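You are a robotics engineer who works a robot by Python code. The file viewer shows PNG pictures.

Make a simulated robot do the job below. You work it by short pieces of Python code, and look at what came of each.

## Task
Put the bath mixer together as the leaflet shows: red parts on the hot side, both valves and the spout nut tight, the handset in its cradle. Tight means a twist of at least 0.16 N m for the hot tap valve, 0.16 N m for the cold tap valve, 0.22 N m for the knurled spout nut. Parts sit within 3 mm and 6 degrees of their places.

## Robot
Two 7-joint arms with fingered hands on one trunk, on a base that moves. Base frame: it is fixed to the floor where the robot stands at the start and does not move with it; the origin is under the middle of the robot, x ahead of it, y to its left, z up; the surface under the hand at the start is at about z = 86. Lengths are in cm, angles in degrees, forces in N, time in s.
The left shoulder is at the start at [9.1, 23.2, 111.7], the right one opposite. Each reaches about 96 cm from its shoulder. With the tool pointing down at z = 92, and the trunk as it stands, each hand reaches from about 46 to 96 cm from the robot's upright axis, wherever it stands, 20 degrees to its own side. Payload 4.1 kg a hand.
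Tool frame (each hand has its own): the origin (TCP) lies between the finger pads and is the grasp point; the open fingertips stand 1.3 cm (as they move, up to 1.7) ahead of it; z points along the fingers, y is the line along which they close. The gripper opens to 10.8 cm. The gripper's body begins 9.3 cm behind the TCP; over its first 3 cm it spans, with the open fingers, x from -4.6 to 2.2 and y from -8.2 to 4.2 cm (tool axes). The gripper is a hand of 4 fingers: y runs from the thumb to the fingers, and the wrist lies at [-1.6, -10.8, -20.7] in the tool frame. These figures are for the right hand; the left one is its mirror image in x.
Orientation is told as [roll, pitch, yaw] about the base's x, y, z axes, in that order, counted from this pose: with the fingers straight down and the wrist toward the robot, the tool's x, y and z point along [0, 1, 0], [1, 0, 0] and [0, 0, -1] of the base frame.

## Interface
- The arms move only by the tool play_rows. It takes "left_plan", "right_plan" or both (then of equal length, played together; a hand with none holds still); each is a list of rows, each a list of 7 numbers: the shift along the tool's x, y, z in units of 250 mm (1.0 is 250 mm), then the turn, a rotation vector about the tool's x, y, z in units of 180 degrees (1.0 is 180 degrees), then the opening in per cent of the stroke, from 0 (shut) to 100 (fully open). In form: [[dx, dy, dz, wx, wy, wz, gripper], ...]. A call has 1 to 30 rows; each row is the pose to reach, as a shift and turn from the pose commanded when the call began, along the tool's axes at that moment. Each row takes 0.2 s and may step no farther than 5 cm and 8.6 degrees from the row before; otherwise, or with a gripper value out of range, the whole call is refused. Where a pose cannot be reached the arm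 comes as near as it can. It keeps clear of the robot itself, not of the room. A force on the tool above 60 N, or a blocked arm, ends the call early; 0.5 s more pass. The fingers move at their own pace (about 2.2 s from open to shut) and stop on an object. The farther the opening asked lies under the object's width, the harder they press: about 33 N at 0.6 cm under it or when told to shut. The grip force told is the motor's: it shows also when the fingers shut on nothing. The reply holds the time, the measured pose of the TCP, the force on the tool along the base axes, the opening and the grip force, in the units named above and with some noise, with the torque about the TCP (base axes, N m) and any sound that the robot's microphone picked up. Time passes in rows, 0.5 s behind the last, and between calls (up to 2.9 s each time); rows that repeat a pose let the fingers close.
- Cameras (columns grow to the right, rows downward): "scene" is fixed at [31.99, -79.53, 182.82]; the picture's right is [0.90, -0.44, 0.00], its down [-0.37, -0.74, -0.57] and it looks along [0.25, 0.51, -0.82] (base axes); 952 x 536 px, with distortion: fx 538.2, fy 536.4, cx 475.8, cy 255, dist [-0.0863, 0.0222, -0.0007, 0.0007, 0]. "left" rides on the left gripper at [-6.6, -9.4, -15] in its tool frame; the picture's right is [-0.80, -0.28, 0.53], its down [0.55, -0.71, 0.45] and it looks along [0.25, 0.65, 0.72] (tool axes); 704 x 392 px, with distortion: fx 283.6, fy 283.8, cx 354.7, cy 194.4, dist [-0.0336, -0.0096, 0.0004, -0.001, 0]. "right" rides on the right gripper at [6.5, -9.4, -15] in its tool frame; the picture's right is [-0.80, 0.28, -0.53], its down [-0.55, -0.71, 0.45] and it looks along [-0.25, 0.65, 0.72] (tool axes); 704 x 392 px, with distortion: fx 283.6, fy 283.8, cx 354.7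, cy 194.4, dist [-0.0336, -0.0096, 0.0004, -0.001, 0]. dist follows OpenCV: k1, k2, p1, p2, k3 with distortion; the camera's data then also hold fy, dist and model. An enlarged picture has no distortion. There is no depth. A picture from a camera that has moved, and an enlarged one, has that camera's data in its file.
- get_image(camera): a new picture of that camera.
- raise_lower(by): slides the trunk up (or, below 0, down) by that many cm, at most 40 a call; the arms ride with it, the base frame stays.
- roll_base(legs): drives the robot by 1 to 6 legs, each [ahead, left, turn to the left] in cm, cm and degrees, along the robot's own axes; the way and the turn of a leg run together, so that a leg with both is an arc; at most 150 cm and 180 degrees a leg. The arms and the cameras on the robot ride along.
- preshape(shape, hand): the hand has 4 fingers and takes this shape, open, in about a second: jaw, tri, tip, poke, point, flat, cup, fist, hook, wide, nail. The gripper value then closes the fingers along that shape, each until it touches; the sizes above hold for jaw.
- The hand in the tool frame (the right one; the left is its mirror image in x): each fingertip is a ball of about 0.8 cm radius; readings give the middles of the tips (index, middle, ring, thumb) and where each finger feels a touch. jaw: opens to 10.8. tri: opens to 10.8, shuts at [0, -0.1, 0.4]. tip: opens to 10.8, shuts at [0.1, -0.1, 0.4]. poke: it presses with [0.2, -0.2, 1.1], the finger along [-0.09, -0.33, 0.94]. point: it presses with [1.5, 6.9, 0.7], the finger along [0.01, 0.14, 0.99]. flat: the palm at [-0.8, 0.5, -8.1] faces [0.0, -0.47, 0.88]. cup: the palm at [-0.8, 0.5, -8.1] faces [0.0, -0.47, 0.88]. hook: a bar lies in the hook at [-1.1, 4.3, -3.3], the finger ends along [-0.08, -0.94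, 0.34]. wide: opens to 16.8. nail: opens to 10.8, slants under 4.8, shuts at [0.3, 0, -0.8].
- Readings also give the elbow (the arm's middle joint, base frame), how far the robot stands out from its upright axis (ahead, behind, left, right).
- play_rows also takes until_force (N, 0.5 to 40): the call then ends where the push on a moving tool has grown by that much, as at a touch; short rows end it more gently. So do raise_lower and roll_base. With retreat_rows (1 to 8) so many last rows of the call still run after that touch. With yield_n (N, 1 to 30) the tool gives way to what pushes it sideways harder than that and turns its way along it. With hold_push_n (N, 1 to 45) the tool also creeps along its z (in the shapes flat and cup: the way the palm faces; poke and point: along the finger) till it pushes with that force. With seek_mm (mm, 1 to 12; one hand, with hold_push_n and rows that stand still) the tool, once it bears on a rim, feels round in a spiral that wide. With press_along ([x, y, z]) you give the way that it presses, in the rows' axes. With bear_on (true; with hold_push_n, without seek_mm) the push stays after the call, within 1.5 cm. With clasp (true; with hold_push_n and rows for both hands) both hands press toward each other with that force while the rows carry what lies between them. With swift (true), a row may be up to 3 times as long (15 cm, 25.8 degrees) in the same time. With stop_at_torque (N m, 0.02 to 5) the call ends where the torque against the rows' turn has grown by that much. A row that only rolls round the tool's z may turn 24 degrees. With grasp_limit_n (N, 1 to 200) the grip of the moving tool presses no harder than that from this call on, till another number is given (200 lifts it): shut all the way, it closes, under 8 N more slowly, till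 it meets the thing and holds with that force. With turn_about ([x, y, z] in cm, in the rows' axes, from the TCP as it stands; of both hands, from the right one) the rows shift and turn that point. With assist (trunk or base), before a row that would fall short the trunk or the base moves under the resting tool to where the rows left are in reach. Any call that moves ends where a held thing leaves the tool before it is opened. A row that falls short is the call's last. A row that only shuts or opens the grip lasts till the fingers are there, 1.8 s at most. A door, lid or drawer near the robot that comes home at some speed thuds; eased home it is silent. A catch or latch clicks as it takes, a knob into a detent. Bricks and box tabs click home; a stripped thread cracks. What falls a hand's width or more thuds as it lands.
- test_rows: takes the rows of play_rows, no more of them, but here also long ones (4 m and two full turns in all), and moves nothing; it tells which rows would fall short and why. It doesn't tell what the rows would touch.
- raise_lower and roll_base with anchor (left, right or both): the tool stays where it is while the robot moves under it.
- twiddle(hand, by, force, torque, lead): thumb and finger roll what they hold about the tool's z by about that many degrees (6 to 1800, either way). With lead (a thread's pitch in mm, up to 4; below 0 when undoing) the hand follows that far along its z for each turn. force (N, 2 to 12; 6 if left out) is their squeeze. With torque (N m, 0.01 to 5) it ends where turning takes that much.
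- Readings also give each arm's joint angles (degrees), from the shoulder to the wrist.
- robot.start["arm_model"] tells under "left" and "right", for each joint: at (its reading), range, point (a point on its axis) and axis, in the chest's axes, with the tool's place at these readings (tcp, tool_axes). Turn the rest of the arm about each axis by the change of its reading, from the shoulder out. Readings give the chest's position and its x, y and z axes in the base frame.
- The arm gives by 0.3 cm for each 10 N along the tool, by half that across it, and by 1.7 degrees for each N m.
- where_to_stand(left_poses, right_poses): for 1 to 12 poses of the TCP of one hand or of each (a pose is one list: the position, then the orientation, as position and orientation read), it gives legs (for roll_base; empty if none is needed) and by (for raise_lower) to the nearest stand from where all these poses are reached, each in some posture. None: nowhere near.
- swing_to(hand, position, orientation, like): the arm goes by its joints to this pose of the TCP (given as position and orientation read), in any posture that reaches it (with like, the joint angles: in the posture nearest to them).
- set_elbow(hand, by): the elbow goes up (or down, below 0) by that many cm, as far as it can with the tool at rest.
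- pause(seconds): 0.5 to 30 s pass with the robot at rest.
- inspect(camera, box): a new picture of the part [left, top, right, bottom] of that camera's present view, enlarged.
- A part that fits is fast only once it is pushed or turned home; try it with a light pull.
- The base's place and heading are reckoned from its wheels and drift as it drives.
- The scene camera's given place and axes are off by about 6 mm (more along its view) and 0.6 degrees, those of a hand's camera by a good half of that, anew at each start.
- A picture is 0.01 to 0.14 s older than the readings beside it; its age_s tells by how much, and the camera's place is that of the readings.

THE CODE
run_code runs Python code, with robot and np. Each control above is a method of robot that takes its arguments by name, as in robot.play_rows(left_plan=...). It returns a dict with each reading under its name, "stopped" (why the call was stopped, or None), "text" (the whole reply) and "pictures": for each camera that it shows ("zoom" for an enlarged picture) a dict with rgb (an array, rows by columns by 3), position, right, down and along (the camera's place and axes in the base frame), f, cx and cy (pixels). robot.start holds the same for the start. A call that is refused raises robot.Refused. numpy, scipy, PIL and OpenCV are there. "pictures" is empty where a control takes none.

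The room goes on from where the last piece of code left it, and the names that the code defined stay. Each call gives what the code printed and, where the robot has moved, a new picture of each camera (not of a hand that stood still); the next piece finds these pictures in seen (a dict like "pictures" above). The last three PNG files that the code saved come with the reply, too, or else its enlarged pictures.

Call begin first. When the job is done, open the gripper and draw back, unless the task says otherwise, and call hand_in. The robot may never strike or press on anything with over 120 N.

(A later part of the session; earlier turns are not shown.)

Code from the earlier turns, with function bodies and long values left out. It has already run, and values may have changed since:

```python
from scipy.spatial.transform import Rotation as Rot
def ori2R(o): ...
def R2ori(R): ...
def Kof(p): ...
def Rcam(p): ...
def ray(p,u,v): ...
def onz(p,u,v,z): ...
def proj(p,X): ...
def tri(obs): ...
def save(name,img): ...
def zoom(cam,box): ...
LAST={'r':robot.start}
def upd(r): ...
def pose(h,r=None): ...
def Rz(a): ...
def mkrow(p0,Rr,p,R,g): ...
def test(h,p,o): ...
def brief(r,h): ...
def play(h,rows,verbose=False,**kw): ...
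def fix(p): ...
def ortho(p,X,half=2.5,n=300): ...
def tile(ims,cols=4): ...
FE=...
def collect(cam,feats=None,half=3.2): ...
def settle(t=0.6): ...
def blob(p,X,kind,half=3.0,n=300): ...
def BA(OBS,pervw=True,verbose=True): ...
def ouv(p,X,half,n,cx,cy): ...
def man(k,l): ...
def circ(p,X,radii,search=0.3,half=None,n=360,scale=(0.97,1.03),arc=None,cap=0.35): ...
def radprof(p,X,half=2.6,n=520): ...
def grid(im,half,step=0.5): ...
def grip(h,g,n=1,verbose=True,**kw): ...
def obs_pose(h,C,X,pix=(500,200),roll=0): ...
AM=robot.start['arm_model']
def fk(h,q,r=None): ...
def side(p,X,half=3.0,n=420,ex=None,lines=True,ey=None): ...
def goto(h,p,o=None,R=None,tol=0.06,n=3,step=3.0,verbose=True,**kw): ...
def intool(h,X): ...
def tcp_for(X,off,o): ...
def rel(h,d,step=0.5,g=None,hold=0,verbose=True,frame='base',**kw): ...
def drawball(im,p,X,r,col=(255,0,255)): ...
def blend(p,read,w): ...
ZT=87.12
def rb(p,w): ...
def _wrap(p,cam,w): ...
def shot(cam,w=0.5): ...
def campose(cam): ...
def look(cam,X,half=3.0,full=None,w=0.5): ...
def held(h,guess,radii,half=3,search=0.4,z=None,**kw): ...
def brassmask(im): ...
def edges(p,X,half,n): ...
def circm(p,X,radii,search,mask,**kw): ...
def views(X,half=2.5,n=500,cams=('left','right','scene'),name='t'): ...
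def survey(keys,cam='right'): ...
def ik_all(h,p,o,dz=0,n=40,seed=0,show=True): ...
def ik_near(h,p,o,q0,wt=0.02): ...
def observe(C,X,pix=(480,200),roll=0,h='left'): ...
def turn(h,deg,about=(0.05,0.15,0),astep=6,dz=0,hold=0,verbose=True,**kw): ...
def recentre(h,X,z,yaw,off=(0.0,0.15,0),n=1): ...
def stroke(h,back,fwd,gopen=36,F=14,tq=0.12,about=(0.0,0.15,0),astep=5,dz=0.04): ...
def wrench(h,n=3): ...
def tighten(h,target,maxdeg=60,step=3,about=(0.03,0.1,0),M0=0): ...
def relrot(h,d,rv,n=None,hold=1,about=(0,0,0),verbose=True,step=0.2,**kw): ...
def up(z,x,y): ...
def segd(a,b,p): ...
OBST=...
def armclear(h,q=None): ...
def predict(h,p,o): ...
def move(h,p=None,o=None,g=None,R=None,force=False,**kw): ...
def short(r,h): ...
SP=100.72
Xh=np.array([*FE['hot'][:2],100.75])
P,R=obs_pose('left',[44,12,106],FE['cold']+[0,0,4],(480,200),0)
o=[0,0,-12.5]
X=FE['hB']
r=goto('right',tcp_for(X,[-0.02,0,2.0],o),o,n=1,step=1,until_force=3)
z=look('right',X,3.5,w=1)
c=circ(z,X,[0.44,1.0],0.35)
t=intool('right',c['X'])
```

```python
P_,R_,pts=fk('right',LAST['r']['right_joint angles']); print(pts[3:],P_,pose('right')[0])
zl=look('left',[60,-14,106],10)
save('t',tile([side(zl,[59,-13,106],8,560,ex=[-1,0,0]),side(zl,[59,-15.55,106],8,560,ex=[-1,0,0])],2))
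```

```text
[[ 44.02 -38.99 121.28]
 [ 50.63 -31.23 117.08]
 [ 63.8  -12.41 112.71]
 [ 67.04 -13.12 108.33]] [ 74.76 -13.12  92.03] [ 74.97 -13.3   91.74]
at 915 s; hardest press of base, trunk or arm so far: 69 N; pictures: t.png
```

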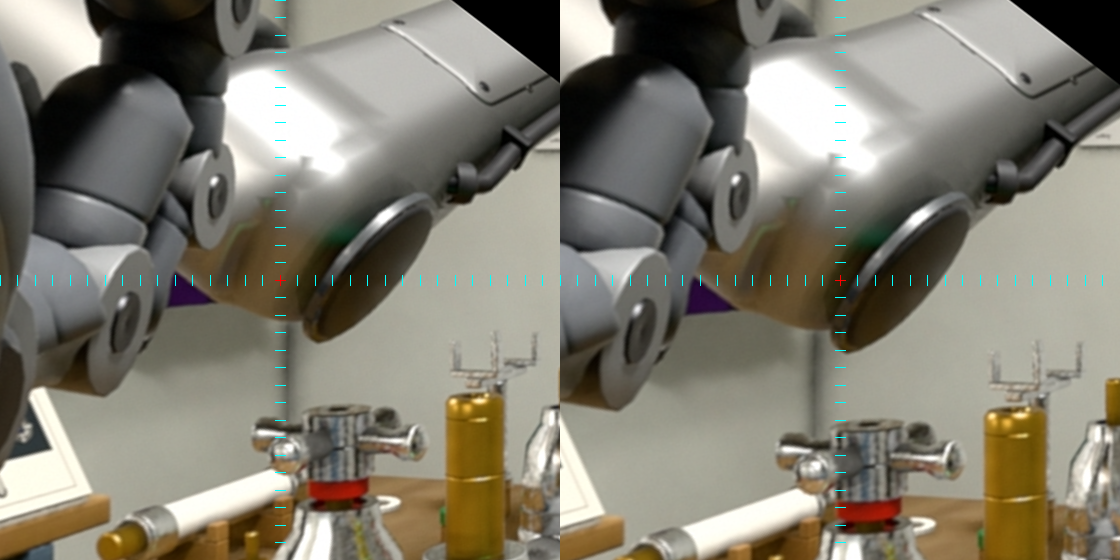

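```python
def fk2(h,q,r=None):
    r=r or LAST['r']; m=AM[h]; R=np.eye(3); t=np.zeros(3); pts=[];axs=[]
    for j in range(7):
        pt=R@np.array(m['point'][j])+t; ax=R@np.array(m['axis'][j]); ax/=np.linalg.norm(ax); pts.append(pt); axs.append(ax)
        Q=Rot.from_rotvec(ax*np.radians(q[j]-m['at'][j])).as_matrix(); R=Q@R; t=Q@(t-pt)+pt
    A=np.array(r['chest axes']); c=np.array(r['chest position'])
    return A.T@(R@np.array(m['tcp'])+t)+c, A.T@R@np.array(m['tool_axes']).T, np.array(pts)@A+c, np.array(axs)@A
_,_,pts,axs=fk2('right',LAST['r']['right_joint angles']); print(axs[3:])
def caps(h,q):
    P,R,pts,axs=fk2(h,q); sx=1 if h=='right' else -1; cam=P+R@[6.5*sx,-9.4,-15]
    return [('upper',pts[2],pts[3],6),('elbow',pts[3]-5*axs[3],pts[3]+5*axs[3],7),('fore1',pts[3],pts[4],6),('fore2',pts[4],pts[5],5.2),('wrist',pts[5],pts[6],4.5),
            ('j6',pts[5]-7*axs[5],pts[5]+7*axs[5],4.3),('cam',cam,cam+R@[0,-1,-2],2.5)]
def armclear(h,q=None):
    q=LAST['r'][h+'_joint angles'] if q is None else q; best=(99,None); low=99
    for lab,a,b,ra in caps(h,q):
        low=min(low,min(a[2],b[2])-ra-ZT)
        for nm,(p,rad) in OBST.items():
            d=segd(a,b,np.array(p,float))[0]-ra-rad
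            if d<best[0]: best=(round(float(d),1),lab+'-'+nm)
    return best+(round(float(low),1),)
print(armclear('right'))
r=rel('right',[0,0,12],1.5,verbose=False)
o=[0,0,77.5]; print(test('right',X-[0,0,0.3],o))
r=move('right',[X[0],X[1],103],o); print(r['right_joint angles'],r['right_elbow'],armclear('right'),predict('right',X-[0,0,0.3],o))
```

```text
[[ 0.24  0.3   0.92]
 [ 0.36  0.86 -0.37]
 [ 0.8  -0.07  0.6 ]
 [ 0.59 -0.13 -0.8 ]]
(2.0, 'j6-hot', 16.7)
every row is in reach
t=920.1 right p=[ 75.15 -13.31 102.96] o=[0.3, -0.6, 77.6] F=[-0.1, 0.2, 0.5] M=[-0.01, 0.02, -0.05] w=3.48 gf=0.1 | right joints allow a turn about the tool's z of: [200.0, -40.0] | hardest press of base, trunk or arm so far: 69 N | stops so far: 1
[80.6, 47.2, -70.2, 74.7, 114.0, -60.2, -40.4] [43.6, -40.61, 126.3] (15.2, 'cam-hot', 27.1) (5.1, 'cam-hot', 13.4)
at 920 s; hardest press of base, trunk or arm so far: 69 N; pictures: scene, right
```

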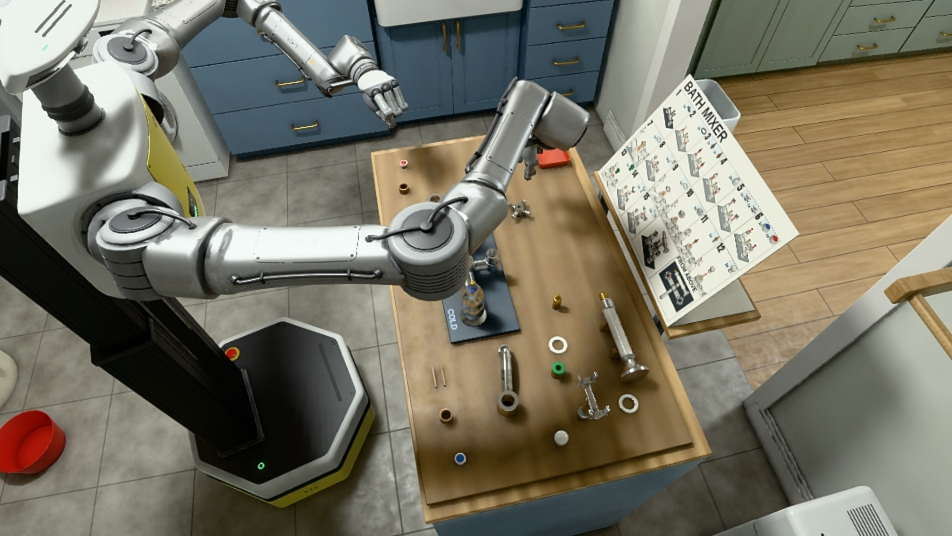

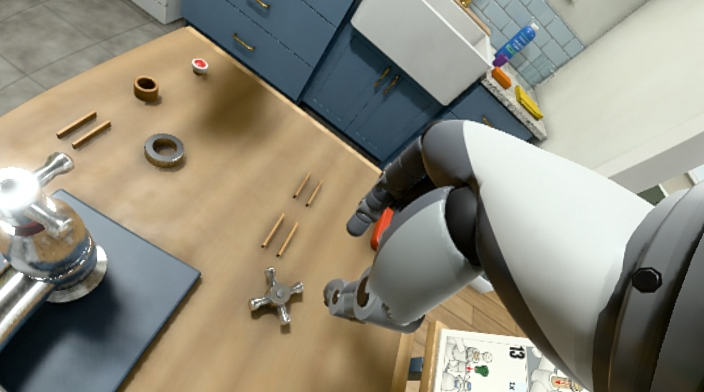

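```python
r=goto('right',tcp_for(X,[-0.02,0,2.0],o),o,n=1,step=1,until_force=3)
z=look('right',X,3.5,w=1); c=circ(z,X,[0.44,1.0],0.35); t=intool('right',c['X']); print(c['X'],c['s'],t)
r=rel('right',[t[0]+0.02,t[1]+0.05,t[2]+0.3],0.25,frame='tool',hold=2,until_force=2.5); print(armclear('right'))
assert not r['stopped']
r=grip('right',0,8,grasp_limit_n=12)
r=rel('right',[0,0,3],0.4,until_force=6)
r=rel('right',[0,0,15],1.5,verbose=False)
c=held('right',[-0.05,0.0,-0.3],[0.44,1.0]); print(c['t'],c['s'])
o=[0,0,27]; off=[c['t'][0],c['t'][1],2.28]; T=tcp_for([*FE['cold'][:2],SP],off,o)
r=move('right',[66,-30,107.5],[0,0,45],step=2,astep=5,verbose=False)
r=move('right',[T[0],T[1],107],o,step=2,astep=5,verbose=False)
observe([44,10,106],FE['cold']+[0,0,4])
r=goto('right',T+[0,0,1.3],o,step=1.0,n=1)
r=rel('right',[0,0,-0.8],0.2,hold=2,until_force=3)
X=np.array([*FE['cold'][:2],101.5]); zs=views(X,half=3.5,n=560)
P,R=pose('right'); save('a',grid(ortho(look('right',P,4,w=1),P+R@[0,0,0.55],3.5,490),3.5))
```

```text
t=926.3 right p=[ 75.21 -13.42  91.83] o=[-0.2, 0.3, 77.5] F=[0.0, 0.1, 0.1] M=[0.0, 0.0, 0.03] w=3.48 gf=0.1
[ 75.07 -13.18  89.71] 1.0 [0.19 0.22 2.12]
t=928.9 right p=[ 75.16 -12.98  89.41] o=[-0.2, 0.3, 77.5] F=[-0.19, 0.31, 0.0] M=[0.04, -0.01, 0.04] w=3.48 gf=0.1
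(5.1, 'cam-hot', 14.5)
t=931.8 right p=[ 74.94 -13.08  89.32] o=[-0.2, 0.3, 77.5] F=[-0.06, -0.01, 0.07] M=[-0.01, -0.01, 0.01] w=1.47 gf=11.2 | right joints allow a turn about the tool's z of: [20.0, -30.0] | hardest press of base, trunk or arm so far: 69 N | stops so far: 1 | right_touch: [[0.13, 0.79, 0.42], -, -, [-0.1, -1.14, 0.33]] [[0.07, 1.27, 0.4], [-0.89, -0.21, -6.31], [-2.68, -0.43, -7.08], [-0.1, -1.79, 0.28]]
t=933.9 right p=[ 75.12 -13.    92.24] o=[0.2, 0.4, 77.5] F=[0.0, -0.3, -1.1] M=[0.02, -0.02, -0.01] w=1.42 gf=12.1 | right_touch: [[0.1, 0.89, 0.37], -, -, [-0.04, -1.17, 0.34]]
[ 0.01 -0.09 -0.3 ] 0.985
observer [ 55.31  -4.98 104.55] [41.1, 46.6, -59.2, 120.9, 31.5, -3.6, 26.5]
t=946.3 right p=[ 53.92 -32.75 104.27] o=[0.1, -0.4, 26.6] F=[0.8, 0.7, -0.6] M=[0.01, -0.02, 0.01] w=1.42 gf=12.4
t=948.0 right p=[ 53.84 -33.   103.54] o=[0.1, -0.4, 26.6] F=[-0.05, 0.01, -0.92] M=[-0.03, -0.04, 0.01] w=1.42 gf=12.3 | right_touch: [[0.11, 0.76, 0.39], -, -, [-0.14, -1.2, 0.31]]
left right= [-0.97 -0.22] elev 6; right right= [-0.16 -0.99] elev 57; scene right= [ 0.9  -0.43] elev 58; 80px/cm
at 948 s; hardest press of base, trunk or arm so far: 69 N; pictures: scene, right, left, t.png, a.png
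```

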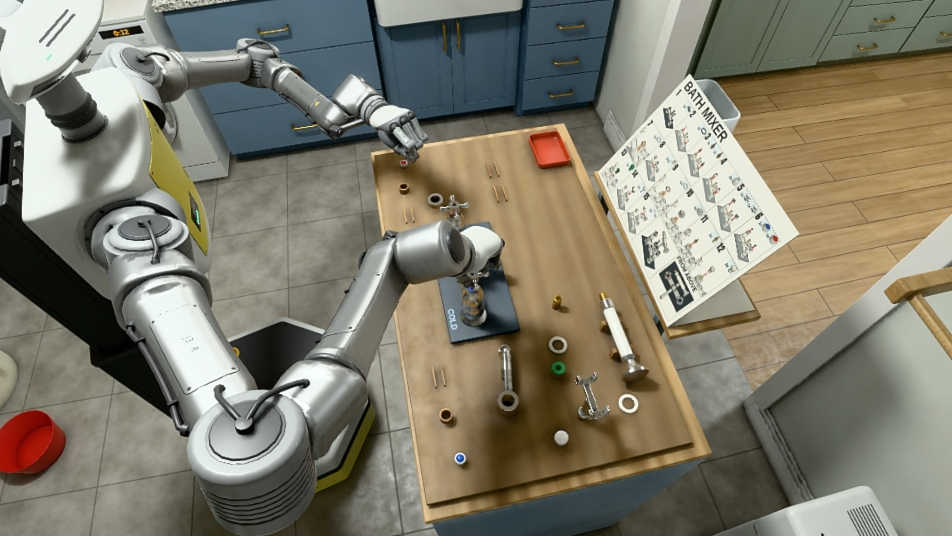

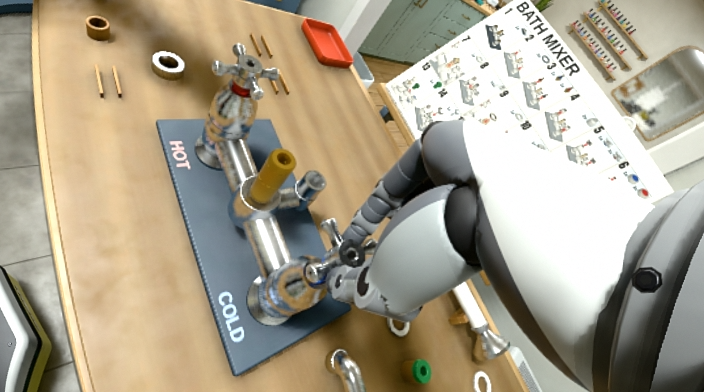

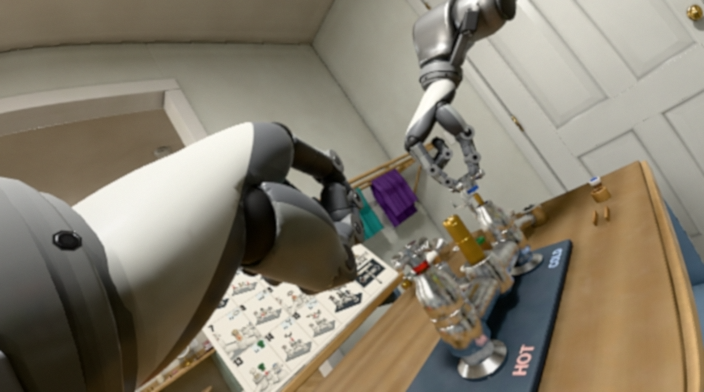

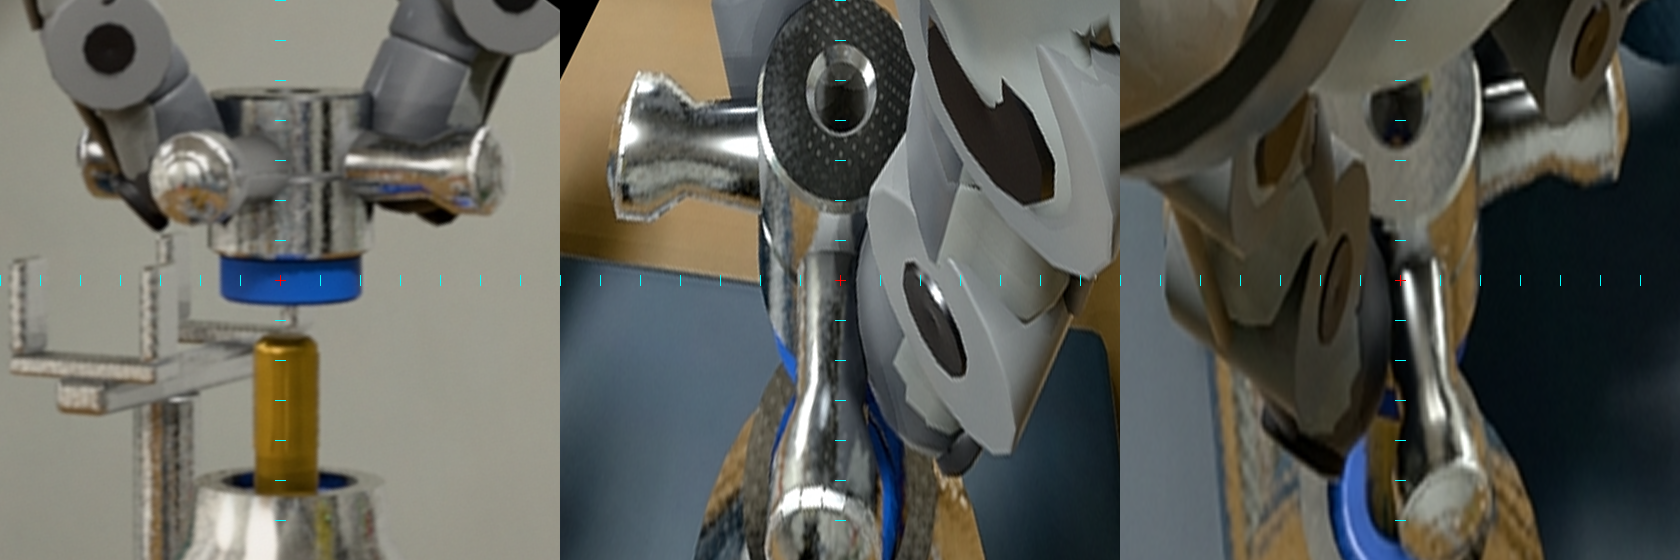

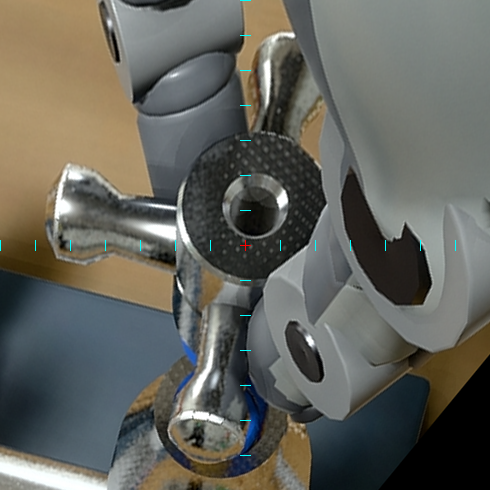

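```python
r=relrot('right',[0.05,0.0,-0.3],[0,0,-2.4],hold=2)
zs=views(X,half=3.5,n=560,cams=('left','right'),name='a')
r=rel('right',[0,0,-1.75],0.07,until_force=4)
zs=views(np.array([*FE['cold'][:2],100.3]),half=3.5,n=560,cams=('left','right'))
```

```text
t=949.5 right p=[ 53.91 -32.86 103.14] o=[0.2, -0.3, 24.5] F=[0.25, 0.28, -0.75] M=[-0.03, -0.01, 0.01] w=1.42 gf=12.0 | right_touch: [[0.09, 0.81, 0.33], -, -, [-0.03, -1.18, 0.37]]
left right= [-0.97 -0.22] elev 6; right right= [-0.21 -0.98] elev 56; 80px/cm
t=955.0 right p=[ 54.03 -32.89 101.58] o=[0.2, -0.3, 24.5] F=[-1.1, 0.8, -0.2] M=[0.0, -0.01, 0.0] w=1.41 gf=12.1 | right_touch: [[0.13, 0.86, 0.45], -, -, [-0.08, -1.23, 0.28]]
left right= [-0.97 -0.22] elev 8; right right= [-0.2  -0.98] elev 56; 80px/cm
at 955 s; hardest press of base, trunk or arm so far: 69 N; pictures: scene, right, a.png, t.png
```

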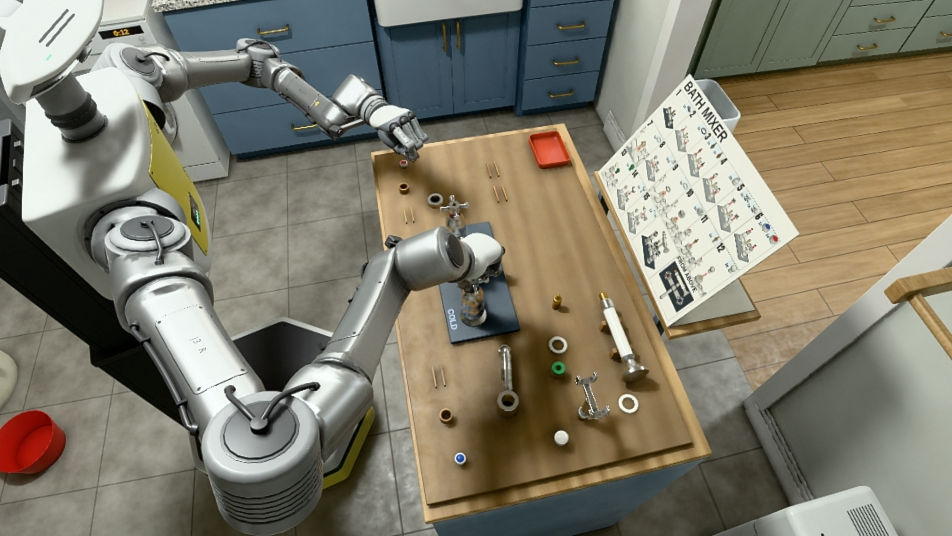

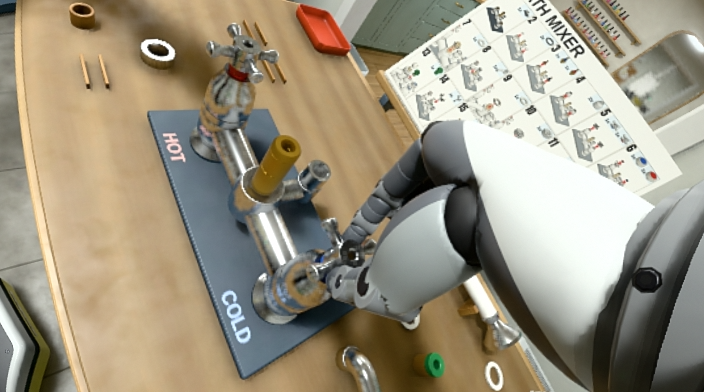

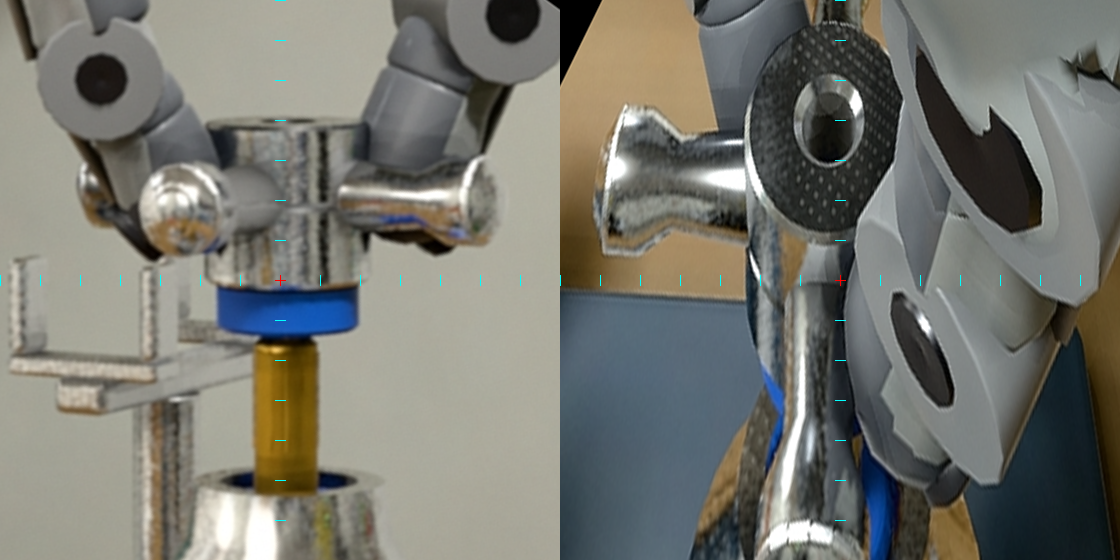

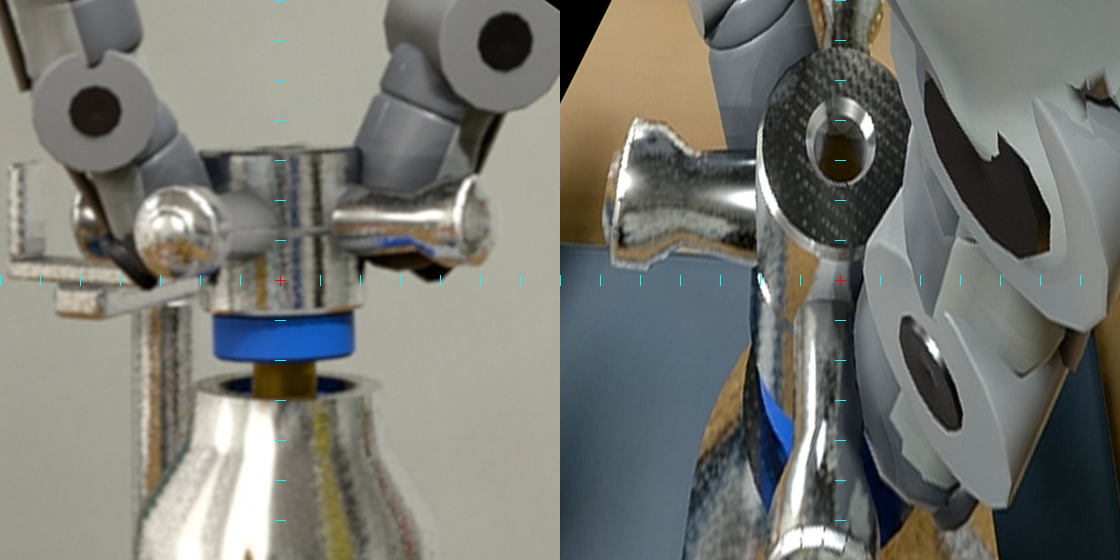

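```python
r=rel('right',[-0.04,0.02,-0.75],0.03,until_force=8); print(wrench('right',2))
i1=side(look('left',[*FE['cold'][:2],100.3],4),[*FE['cold'][:2],100.3],3.5,490)
if 'snap' in r['text']:
    r=rel('right',[0,0,0.3],0.03,until_force=5); print(wrench('right',2))
    grip('right',32,5,verbose=False); r=rel('right',[0,0,6],0.6,until_force=4)
Xc=np.array([*FE['cold'][:2],100.75])
save('a',tile([i1,grid(ortho(look('right',Xc,4),Xc,3.5,490),3.5),side(look('left',Xc,4),Xc,3.5,490)],3))
```

```text
t=959.5 right p=[ 53.9  -32.99 101.55] o=[0.2, -0.3, 24.5] F=[0.0, 0.0, 3.5] M=[0.0, 0.03, -0.03] w=1.42 gf=12.4 STOP:stopped in row 20 (right hand): the force on the tool changed by as much as was asked; the commanded pose now lies on the row's line, as far along as the tool got | heard: snap | right_touch: [[0.17, 0.79, 0.46], -, -, [-0.09, -1.23, 0.3]]
(array([-0.67,  0.66,  2.7 ]), array([ 0.  ,  0.01, -0.01]))
t=963.0 right p=[ 53.92 -33.05 101.52] o=[0.2, -0.3, 24.5] F=[-2.2, 0.3, -2.1] M=[0.01, 0.0, 0.0] w=1.4 gf=12.8 | right_touch: [[0.11, 0.76, 0.42], -, -, [-0.1, -1.24, 0.32]]
(array([-1.42,  1.06, -2.24]), array([ 0.  , -0.01, -0.01]))
t=969.0 right p=[ 54.01 -32.88 107.54] o=[0.2, -0.3, 24.5] F=[-0.4, 0.1, 0.3] M=[0.04, -0.02, 0.0] w=3.36 gf=0.0
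at 969 s; hardest press of base, trunk or arm so far: 69 N; pictures: scene, right, a.png
```

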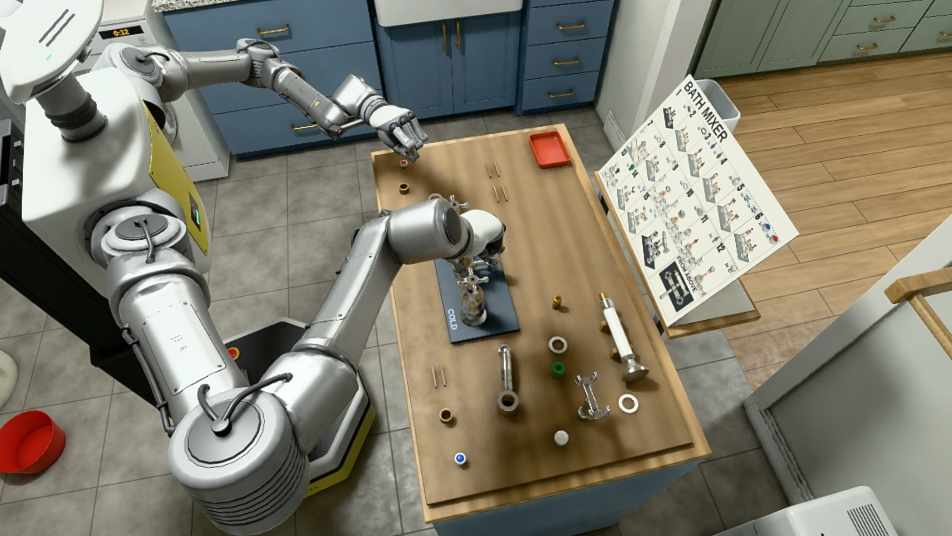

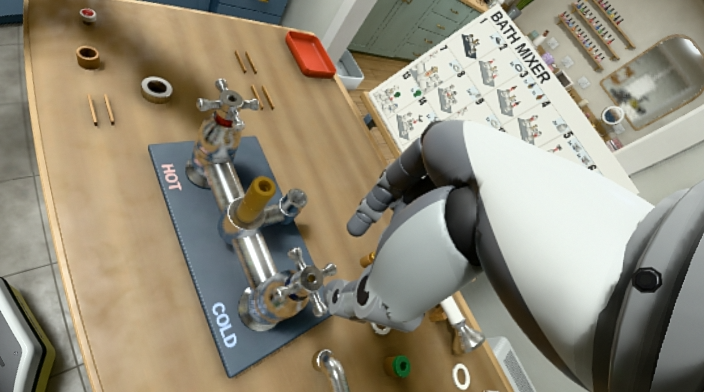

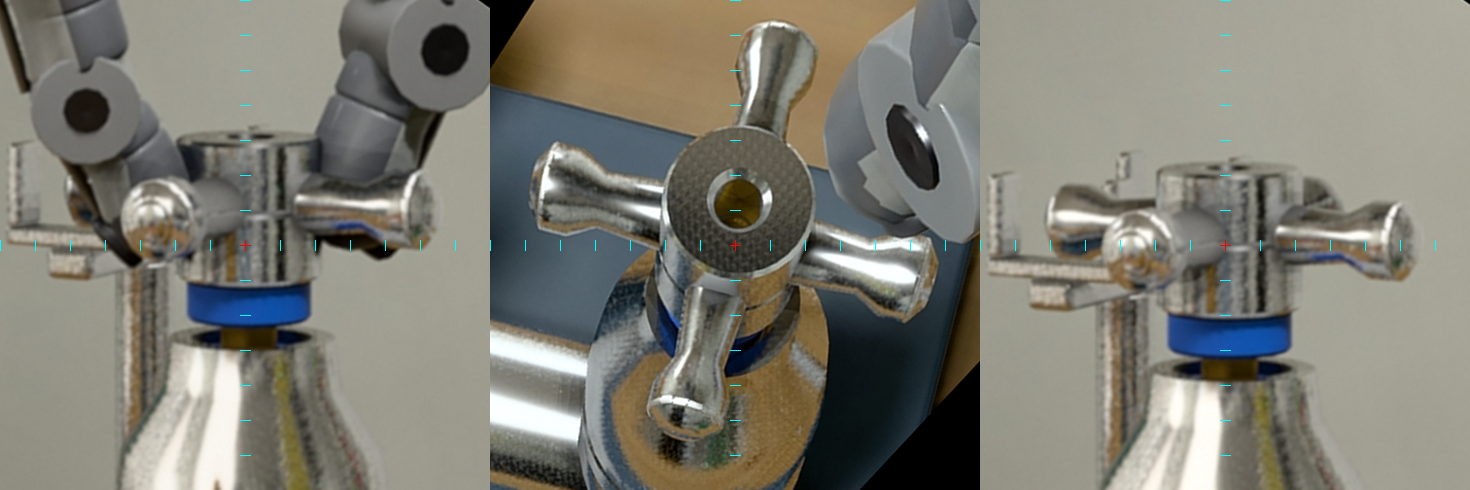

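```python
OBST['cold']=([53.77,-33.01,100.0],3.0)
o=[0,0,-10]; X=FE['capB']
r=move('right',[44,-50,108],o,verbose=False)
print(test('right',X,o),predict('right',X,o))
r=goto('right',tcp_for(X,[0,0,3.5],o),o,n=1,step=1.5,until_force=3); print(r['right_joint angles'])
zs=views(X-[0,0,0.5],half=2,n=500)
```

```text
every row is in reach (22.5, 'cam-cold', 13.8)
t=979.8 right p=[ 39.33 -57.29  92.32] o=[0.0, -0.2, -10.1] F=[0.0, 0.4, -0.1] M=[-0.03, -0.03, 0.02] w=3.36 gf=0.1
[74.4, 120.2, -127.8, 124.7, 4.6, -16.9, 96.1]
left right= [-1.    0.07] elev 15; right right= [-0.71 -0.7 ] elev 59; scene right= [ 0.95 -0.32] elev 76; 125px/cm
at 980 s; hardest press of base, trunk or arm so far: 69 N; pictures: scene, right, t.png
```

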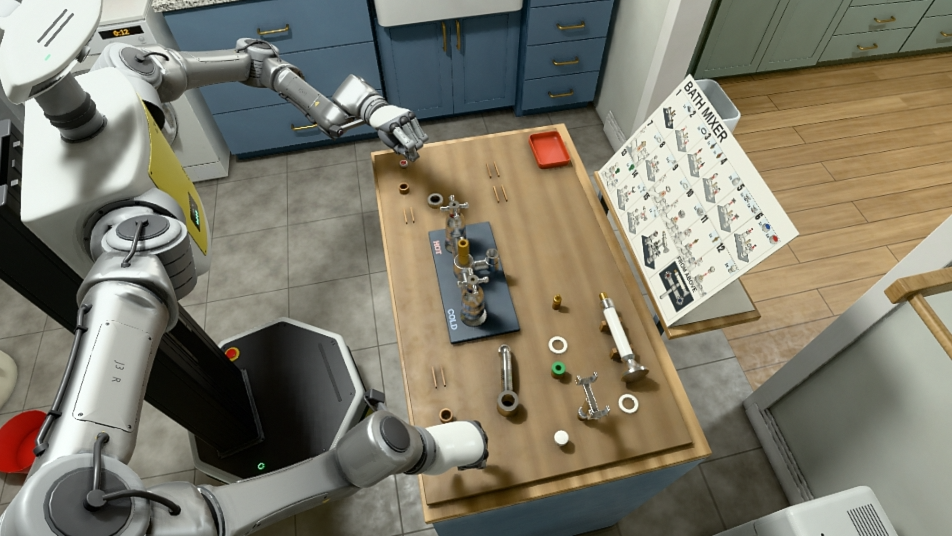

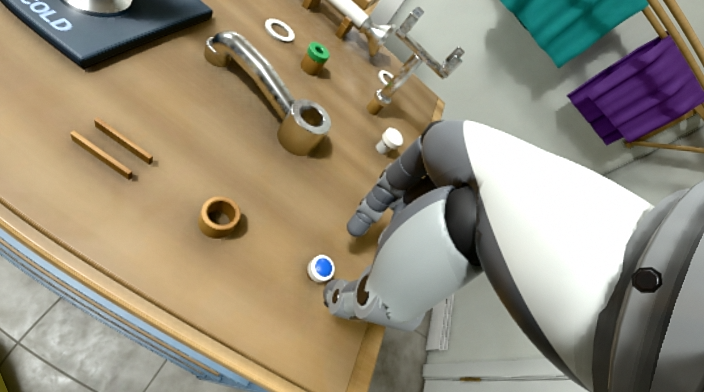

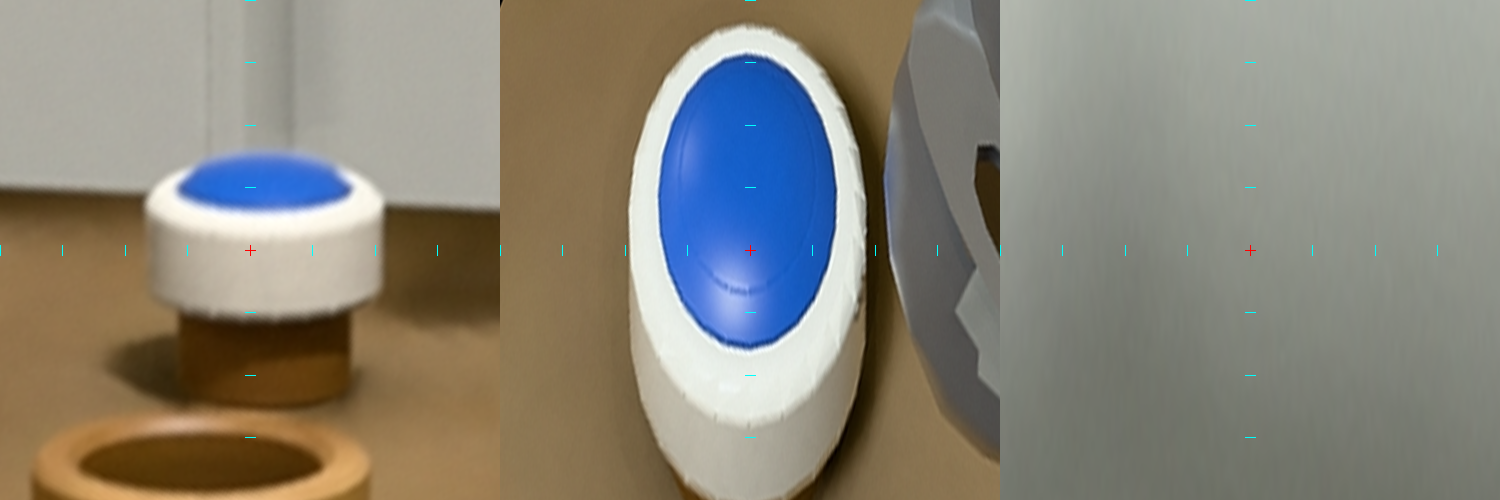

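```python
z=look('right',X,3,w=1); c=circ(z,[X[0],X[1],88.74],[0.71],0.3); t=intool('right',c['X']); print(c['X'],c['s'],t)
r=rel('right',[t[0]-0.0,t[1]+0.06,t[2]-0.08],0.25,frame='tool',hold=2,until_force=2.5)
c=held('right',[0,0,0.08],[0.71],search=0.3); print(c['t'],c['s'])
r=grip('right',0,8,grasp_limit_n=10)
r=rel('right',[0,0,2.5],0.3,until_force=6)
P,R=pose('right'); zs=views(P,half=2,n=500,cams=('left','right'))
c=held('right',[0,0,0.08],[0.71],search=0.3); print(c['t'],c['s'])
```

```text
[ 39.42 -57.19  88.74] 0.988 [0.12 0.06 3.58]
t=983.4 right p=[ 39.45 -57.36  88.59] o=[0.0, 0.3, -9.6] F=[-0.37, -0.06, 0.45] M=[-0.02, 0.01, -0.03] w=3.36 gf=0.0
[0.01 0.02 0.08] 0.996
t=986.2 right p=[ 39.44 -57.35  88.58] o=[0.0, 0.3, -9.6] F=[-0.01, -0.16, -0.11] M=[-0.01, -0.02, 0.01] w=1.45 gf=9.4 | right joints allow a turn about the tool's z of: [110.0, 0.0] | hardest press of base, trunk or arm so far: 69 N | stops so far: 1 | right_touch: [[0.0, 0.75, 0.41], -, -, [-0.06, -1.0, 0.29]] [[0.16, 1.38, 0.39], [-0.92, -0.34, -6.3], [-2.72, -0.39, -7.12], [-0.02, -1.59, 0.29]]
t=988.5 right p=[ 39.52 -57.26  91.21] o=[0.0, 0.3, -9.6] F=[-0.2, 0.6, 0.4] M=[0.02, 0.03, -0.01] w=1.45 gf=10.2 | right_touch: [[0.01, 0.9, 0.45], -, -, [0.0, -0.99, 0.32]]
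left right= [-1.    0.07] elev 13; right right= [-0.71 -0.71] elev 53; 125px/cm
[0.01 0.04 0.08] 1.0030000000000001
at 989 s; hardest press of base, trunk or arm so far: 69 N; pictures: scene, right, t.png
```

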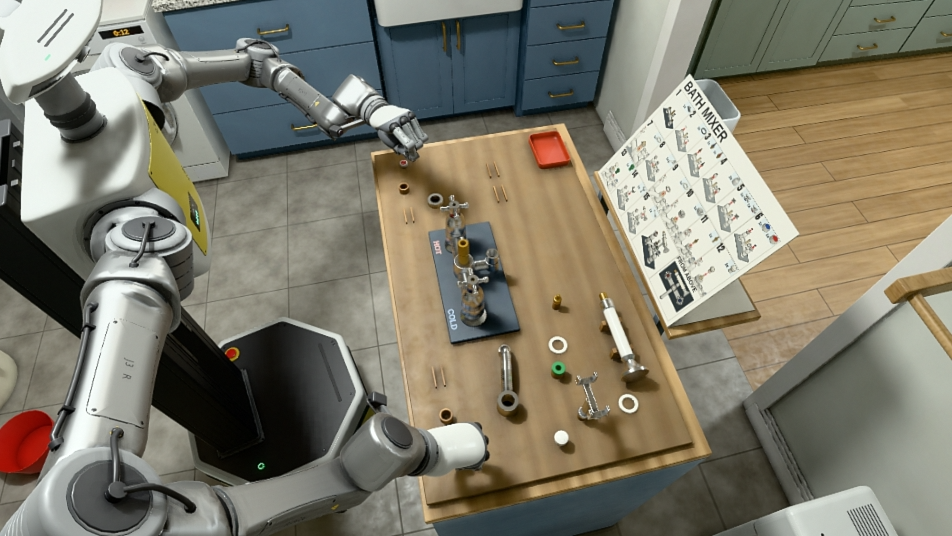

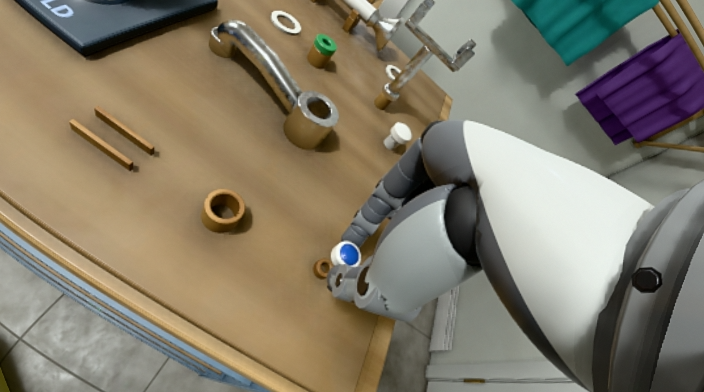

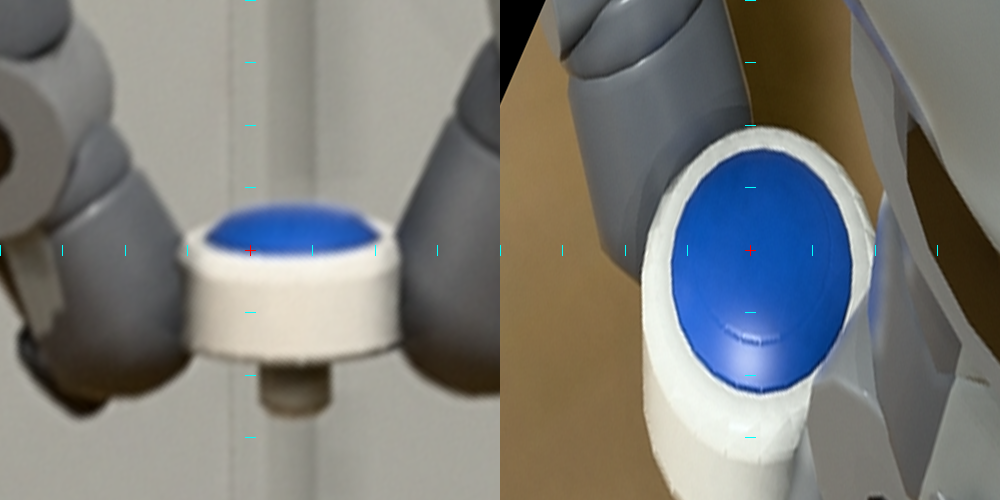

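```python
HT=101.83
r=rel('right',[0,0,15],1.5,verbose=False)
o=[0,0,30.8]; off=[0.02,0.0,1.28]; T=tcp_for([*FE['cold'][:2],HT],off,o)
r=move('right',[T[0],T[1],107],o,step=2,astep=5,verbose=False); print(r['right_joint angles'])
r=goto('right',T+[0,0,1.3],o,step=1.0,n=1)
r=rel('right',[0,0,-0.8],0.2,hold=2,until_force=3)
X=np.array([*FE['cold'][:2],102.3]); zs=views(X,half=2,n=500)
```

```text
[-28.3, 143.2, 1.7, 128.5, 52.8, 0.6, 66.4]
t=997.6 right p=[ 53.83 -33.08 104.45] o=[-0.3, -0.2, 30.9] F=[-1.1, -0.6, -0.4] M=[0.02, 0.0, -0.01] w=1.45 gf=9.5
t=999.3 right p=[ 53.86 -33.23 103.63] o=[-0.3, -0.2, 30.9] F=[0.07, 0.09, -0.17] M=[0.0, -0.01, 0.0] w=1.45 gf=10.3 | right_touch: [[-0.04, 0.87, 0.41], -, -, [-0.05, -1.0, 0.32]]
left right= [-0.98 -0.22] elev 5; right right= [-0.07 -1.  ] elev 56; scene right= [ 0.9  -0.43] elev 58; 125px/cm
at 999 s; hardest press of base, trunk or arm so far: 69 N; pictures: scene, right, t.png
```

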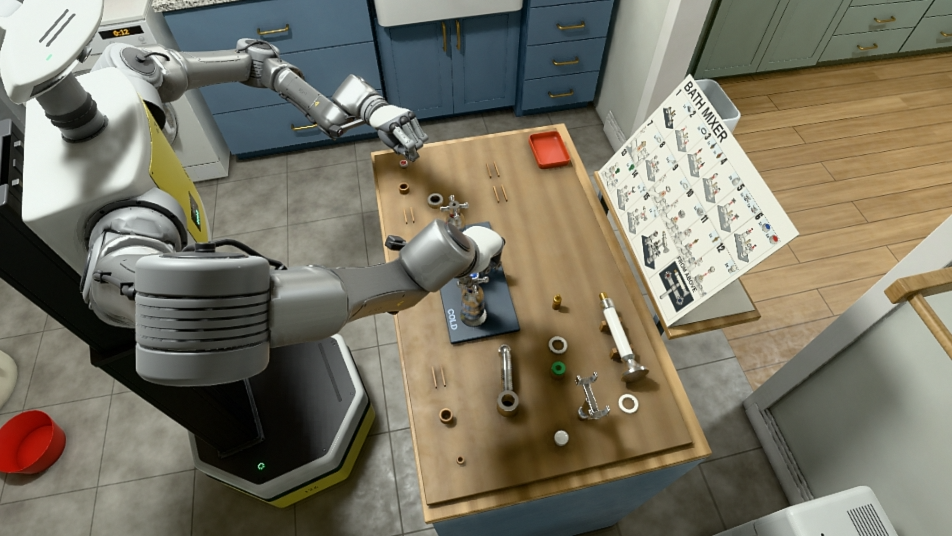

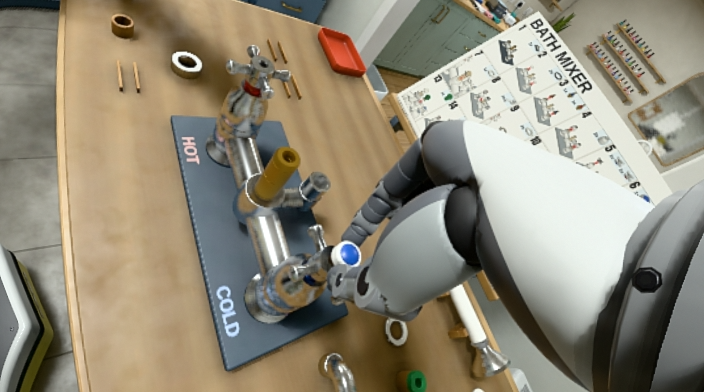

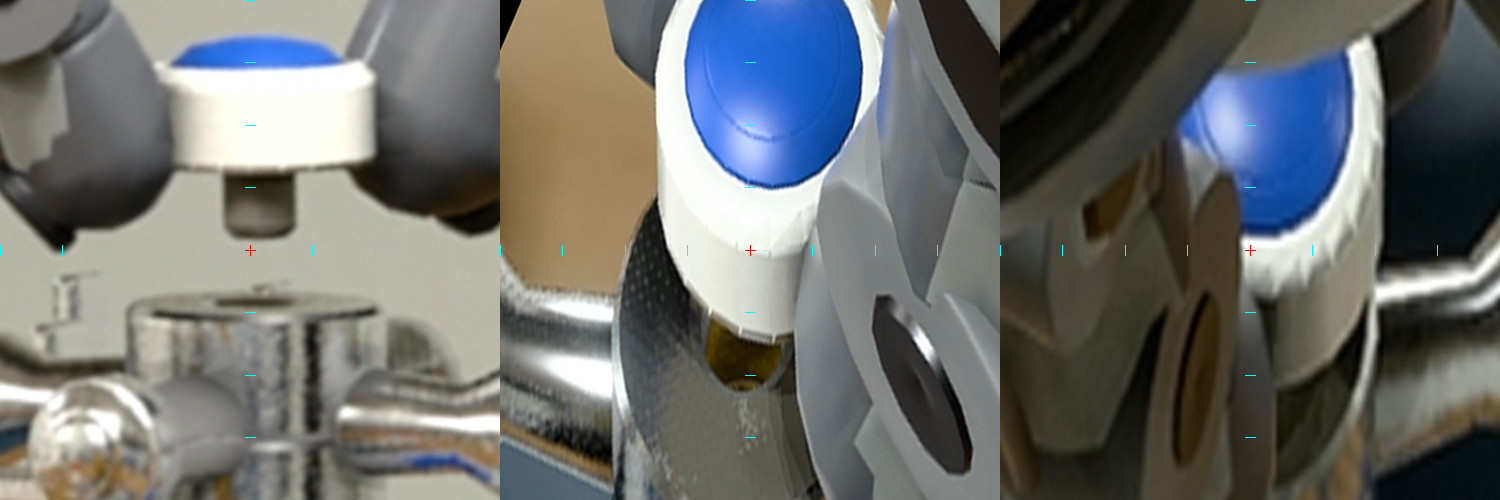

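```python
r=rel('right',[-0.03,0.24,-0.3],0.1,hold=2,until_force=3)
zs=views(X,half=2,n=500,cams=('left','right'))
```

```text
t=1001.0 right p=[ 53.89 -32.94 103.35] o=[-0.3, -0.2, 30.9] F=[-0.21, 0.0, -0.22] M=[-0.01, 0.0, 0.02] w=1.45 gf=10.1 | right_touch: [[-0.01, 0.8, 0.41], -, -, [-0.01, -0.82, 0.32]]
left right= [-0.98 -0.22] elev 5; right right= [-0.09 -1.  ] elev 55; 125px/cm
at 1001 s; hardest press of base, trunk or arm so far: 69 N; pictures: scene, right, t.png
```

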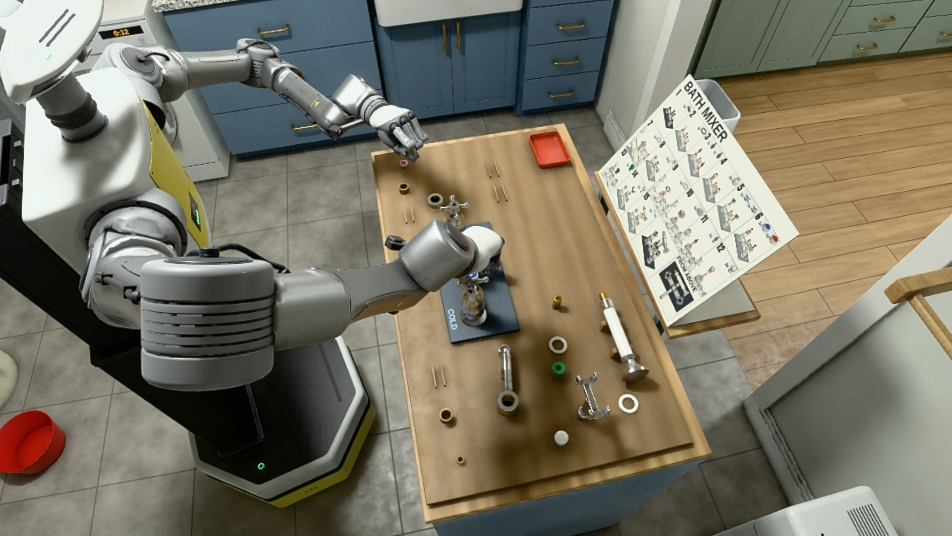

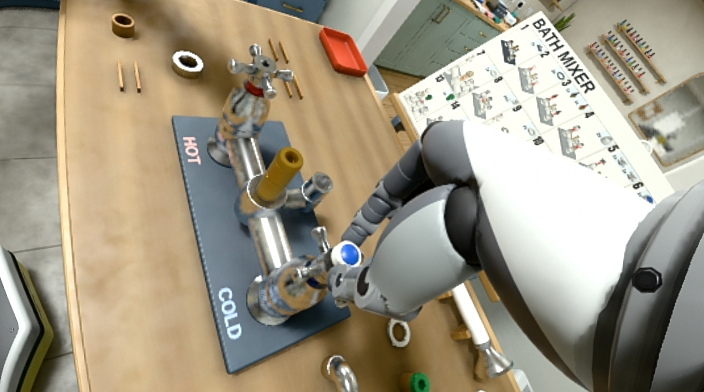

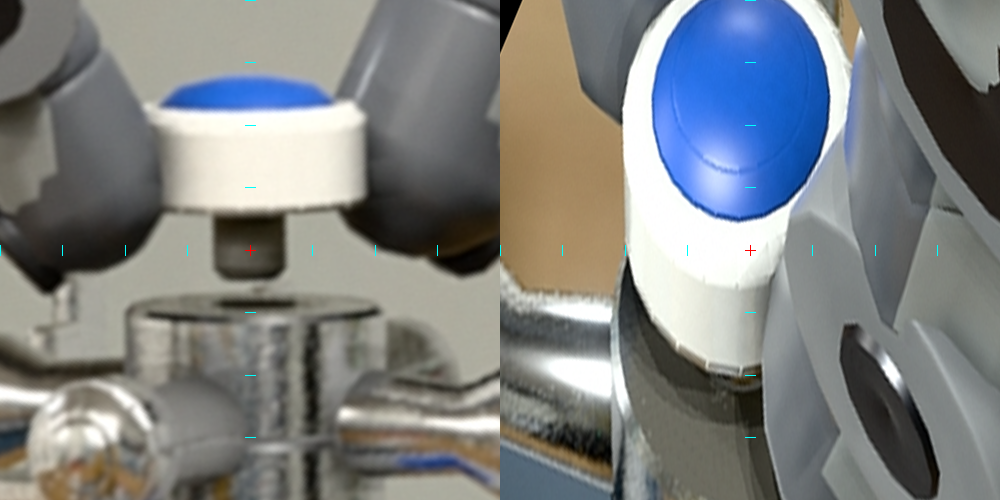

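```python
r=rel('right',[-0.06,0.0,-0.15],0.05,hold=1,until_force=3)
r=rel('right',[0,0,-0.9],0.04,until_force=6)
zs=views(X,half=2,n=500,cams=('left','right'))
```

```text
t=1002.5 right p=[ 53.78 -33.09 103.15] o=[-0.3, -0.2, 30.9] F=[-0.2, -0.7, 0.2] M=[-0.01, 0.0, -0.01] w=1.45 gf=10.1 | right_touch: [[-0.05, 0.79, 0.44], -, -, [0.01, -1.01, 0.3]]
t=1007.4 right p=[ 53.85 -32.8  102.55] o=[-0.3, -0.2, 30.9] F=[-0.6, 0.6, 1.7] M=[0.01, 0.01, -0.01] w=1.46 gf=9.6 STOP:stopped in row 22 (right hand): the force on the tool changed by as much as was asked; the commanded pose now lies on the row's line, as far along as the tool got | right_touch: [[0.12, 0.8, 0.45], -, -, [-0.07, -1.08, 0.36]]
left right= [-0.98 -0.22] elev 5; right right= [-0.1  -0.99] elev 53; 125px/cm
at 1007 s; hardest press of base, trunk or arm so far: 69 N; pictures: scene, right, t.png
```

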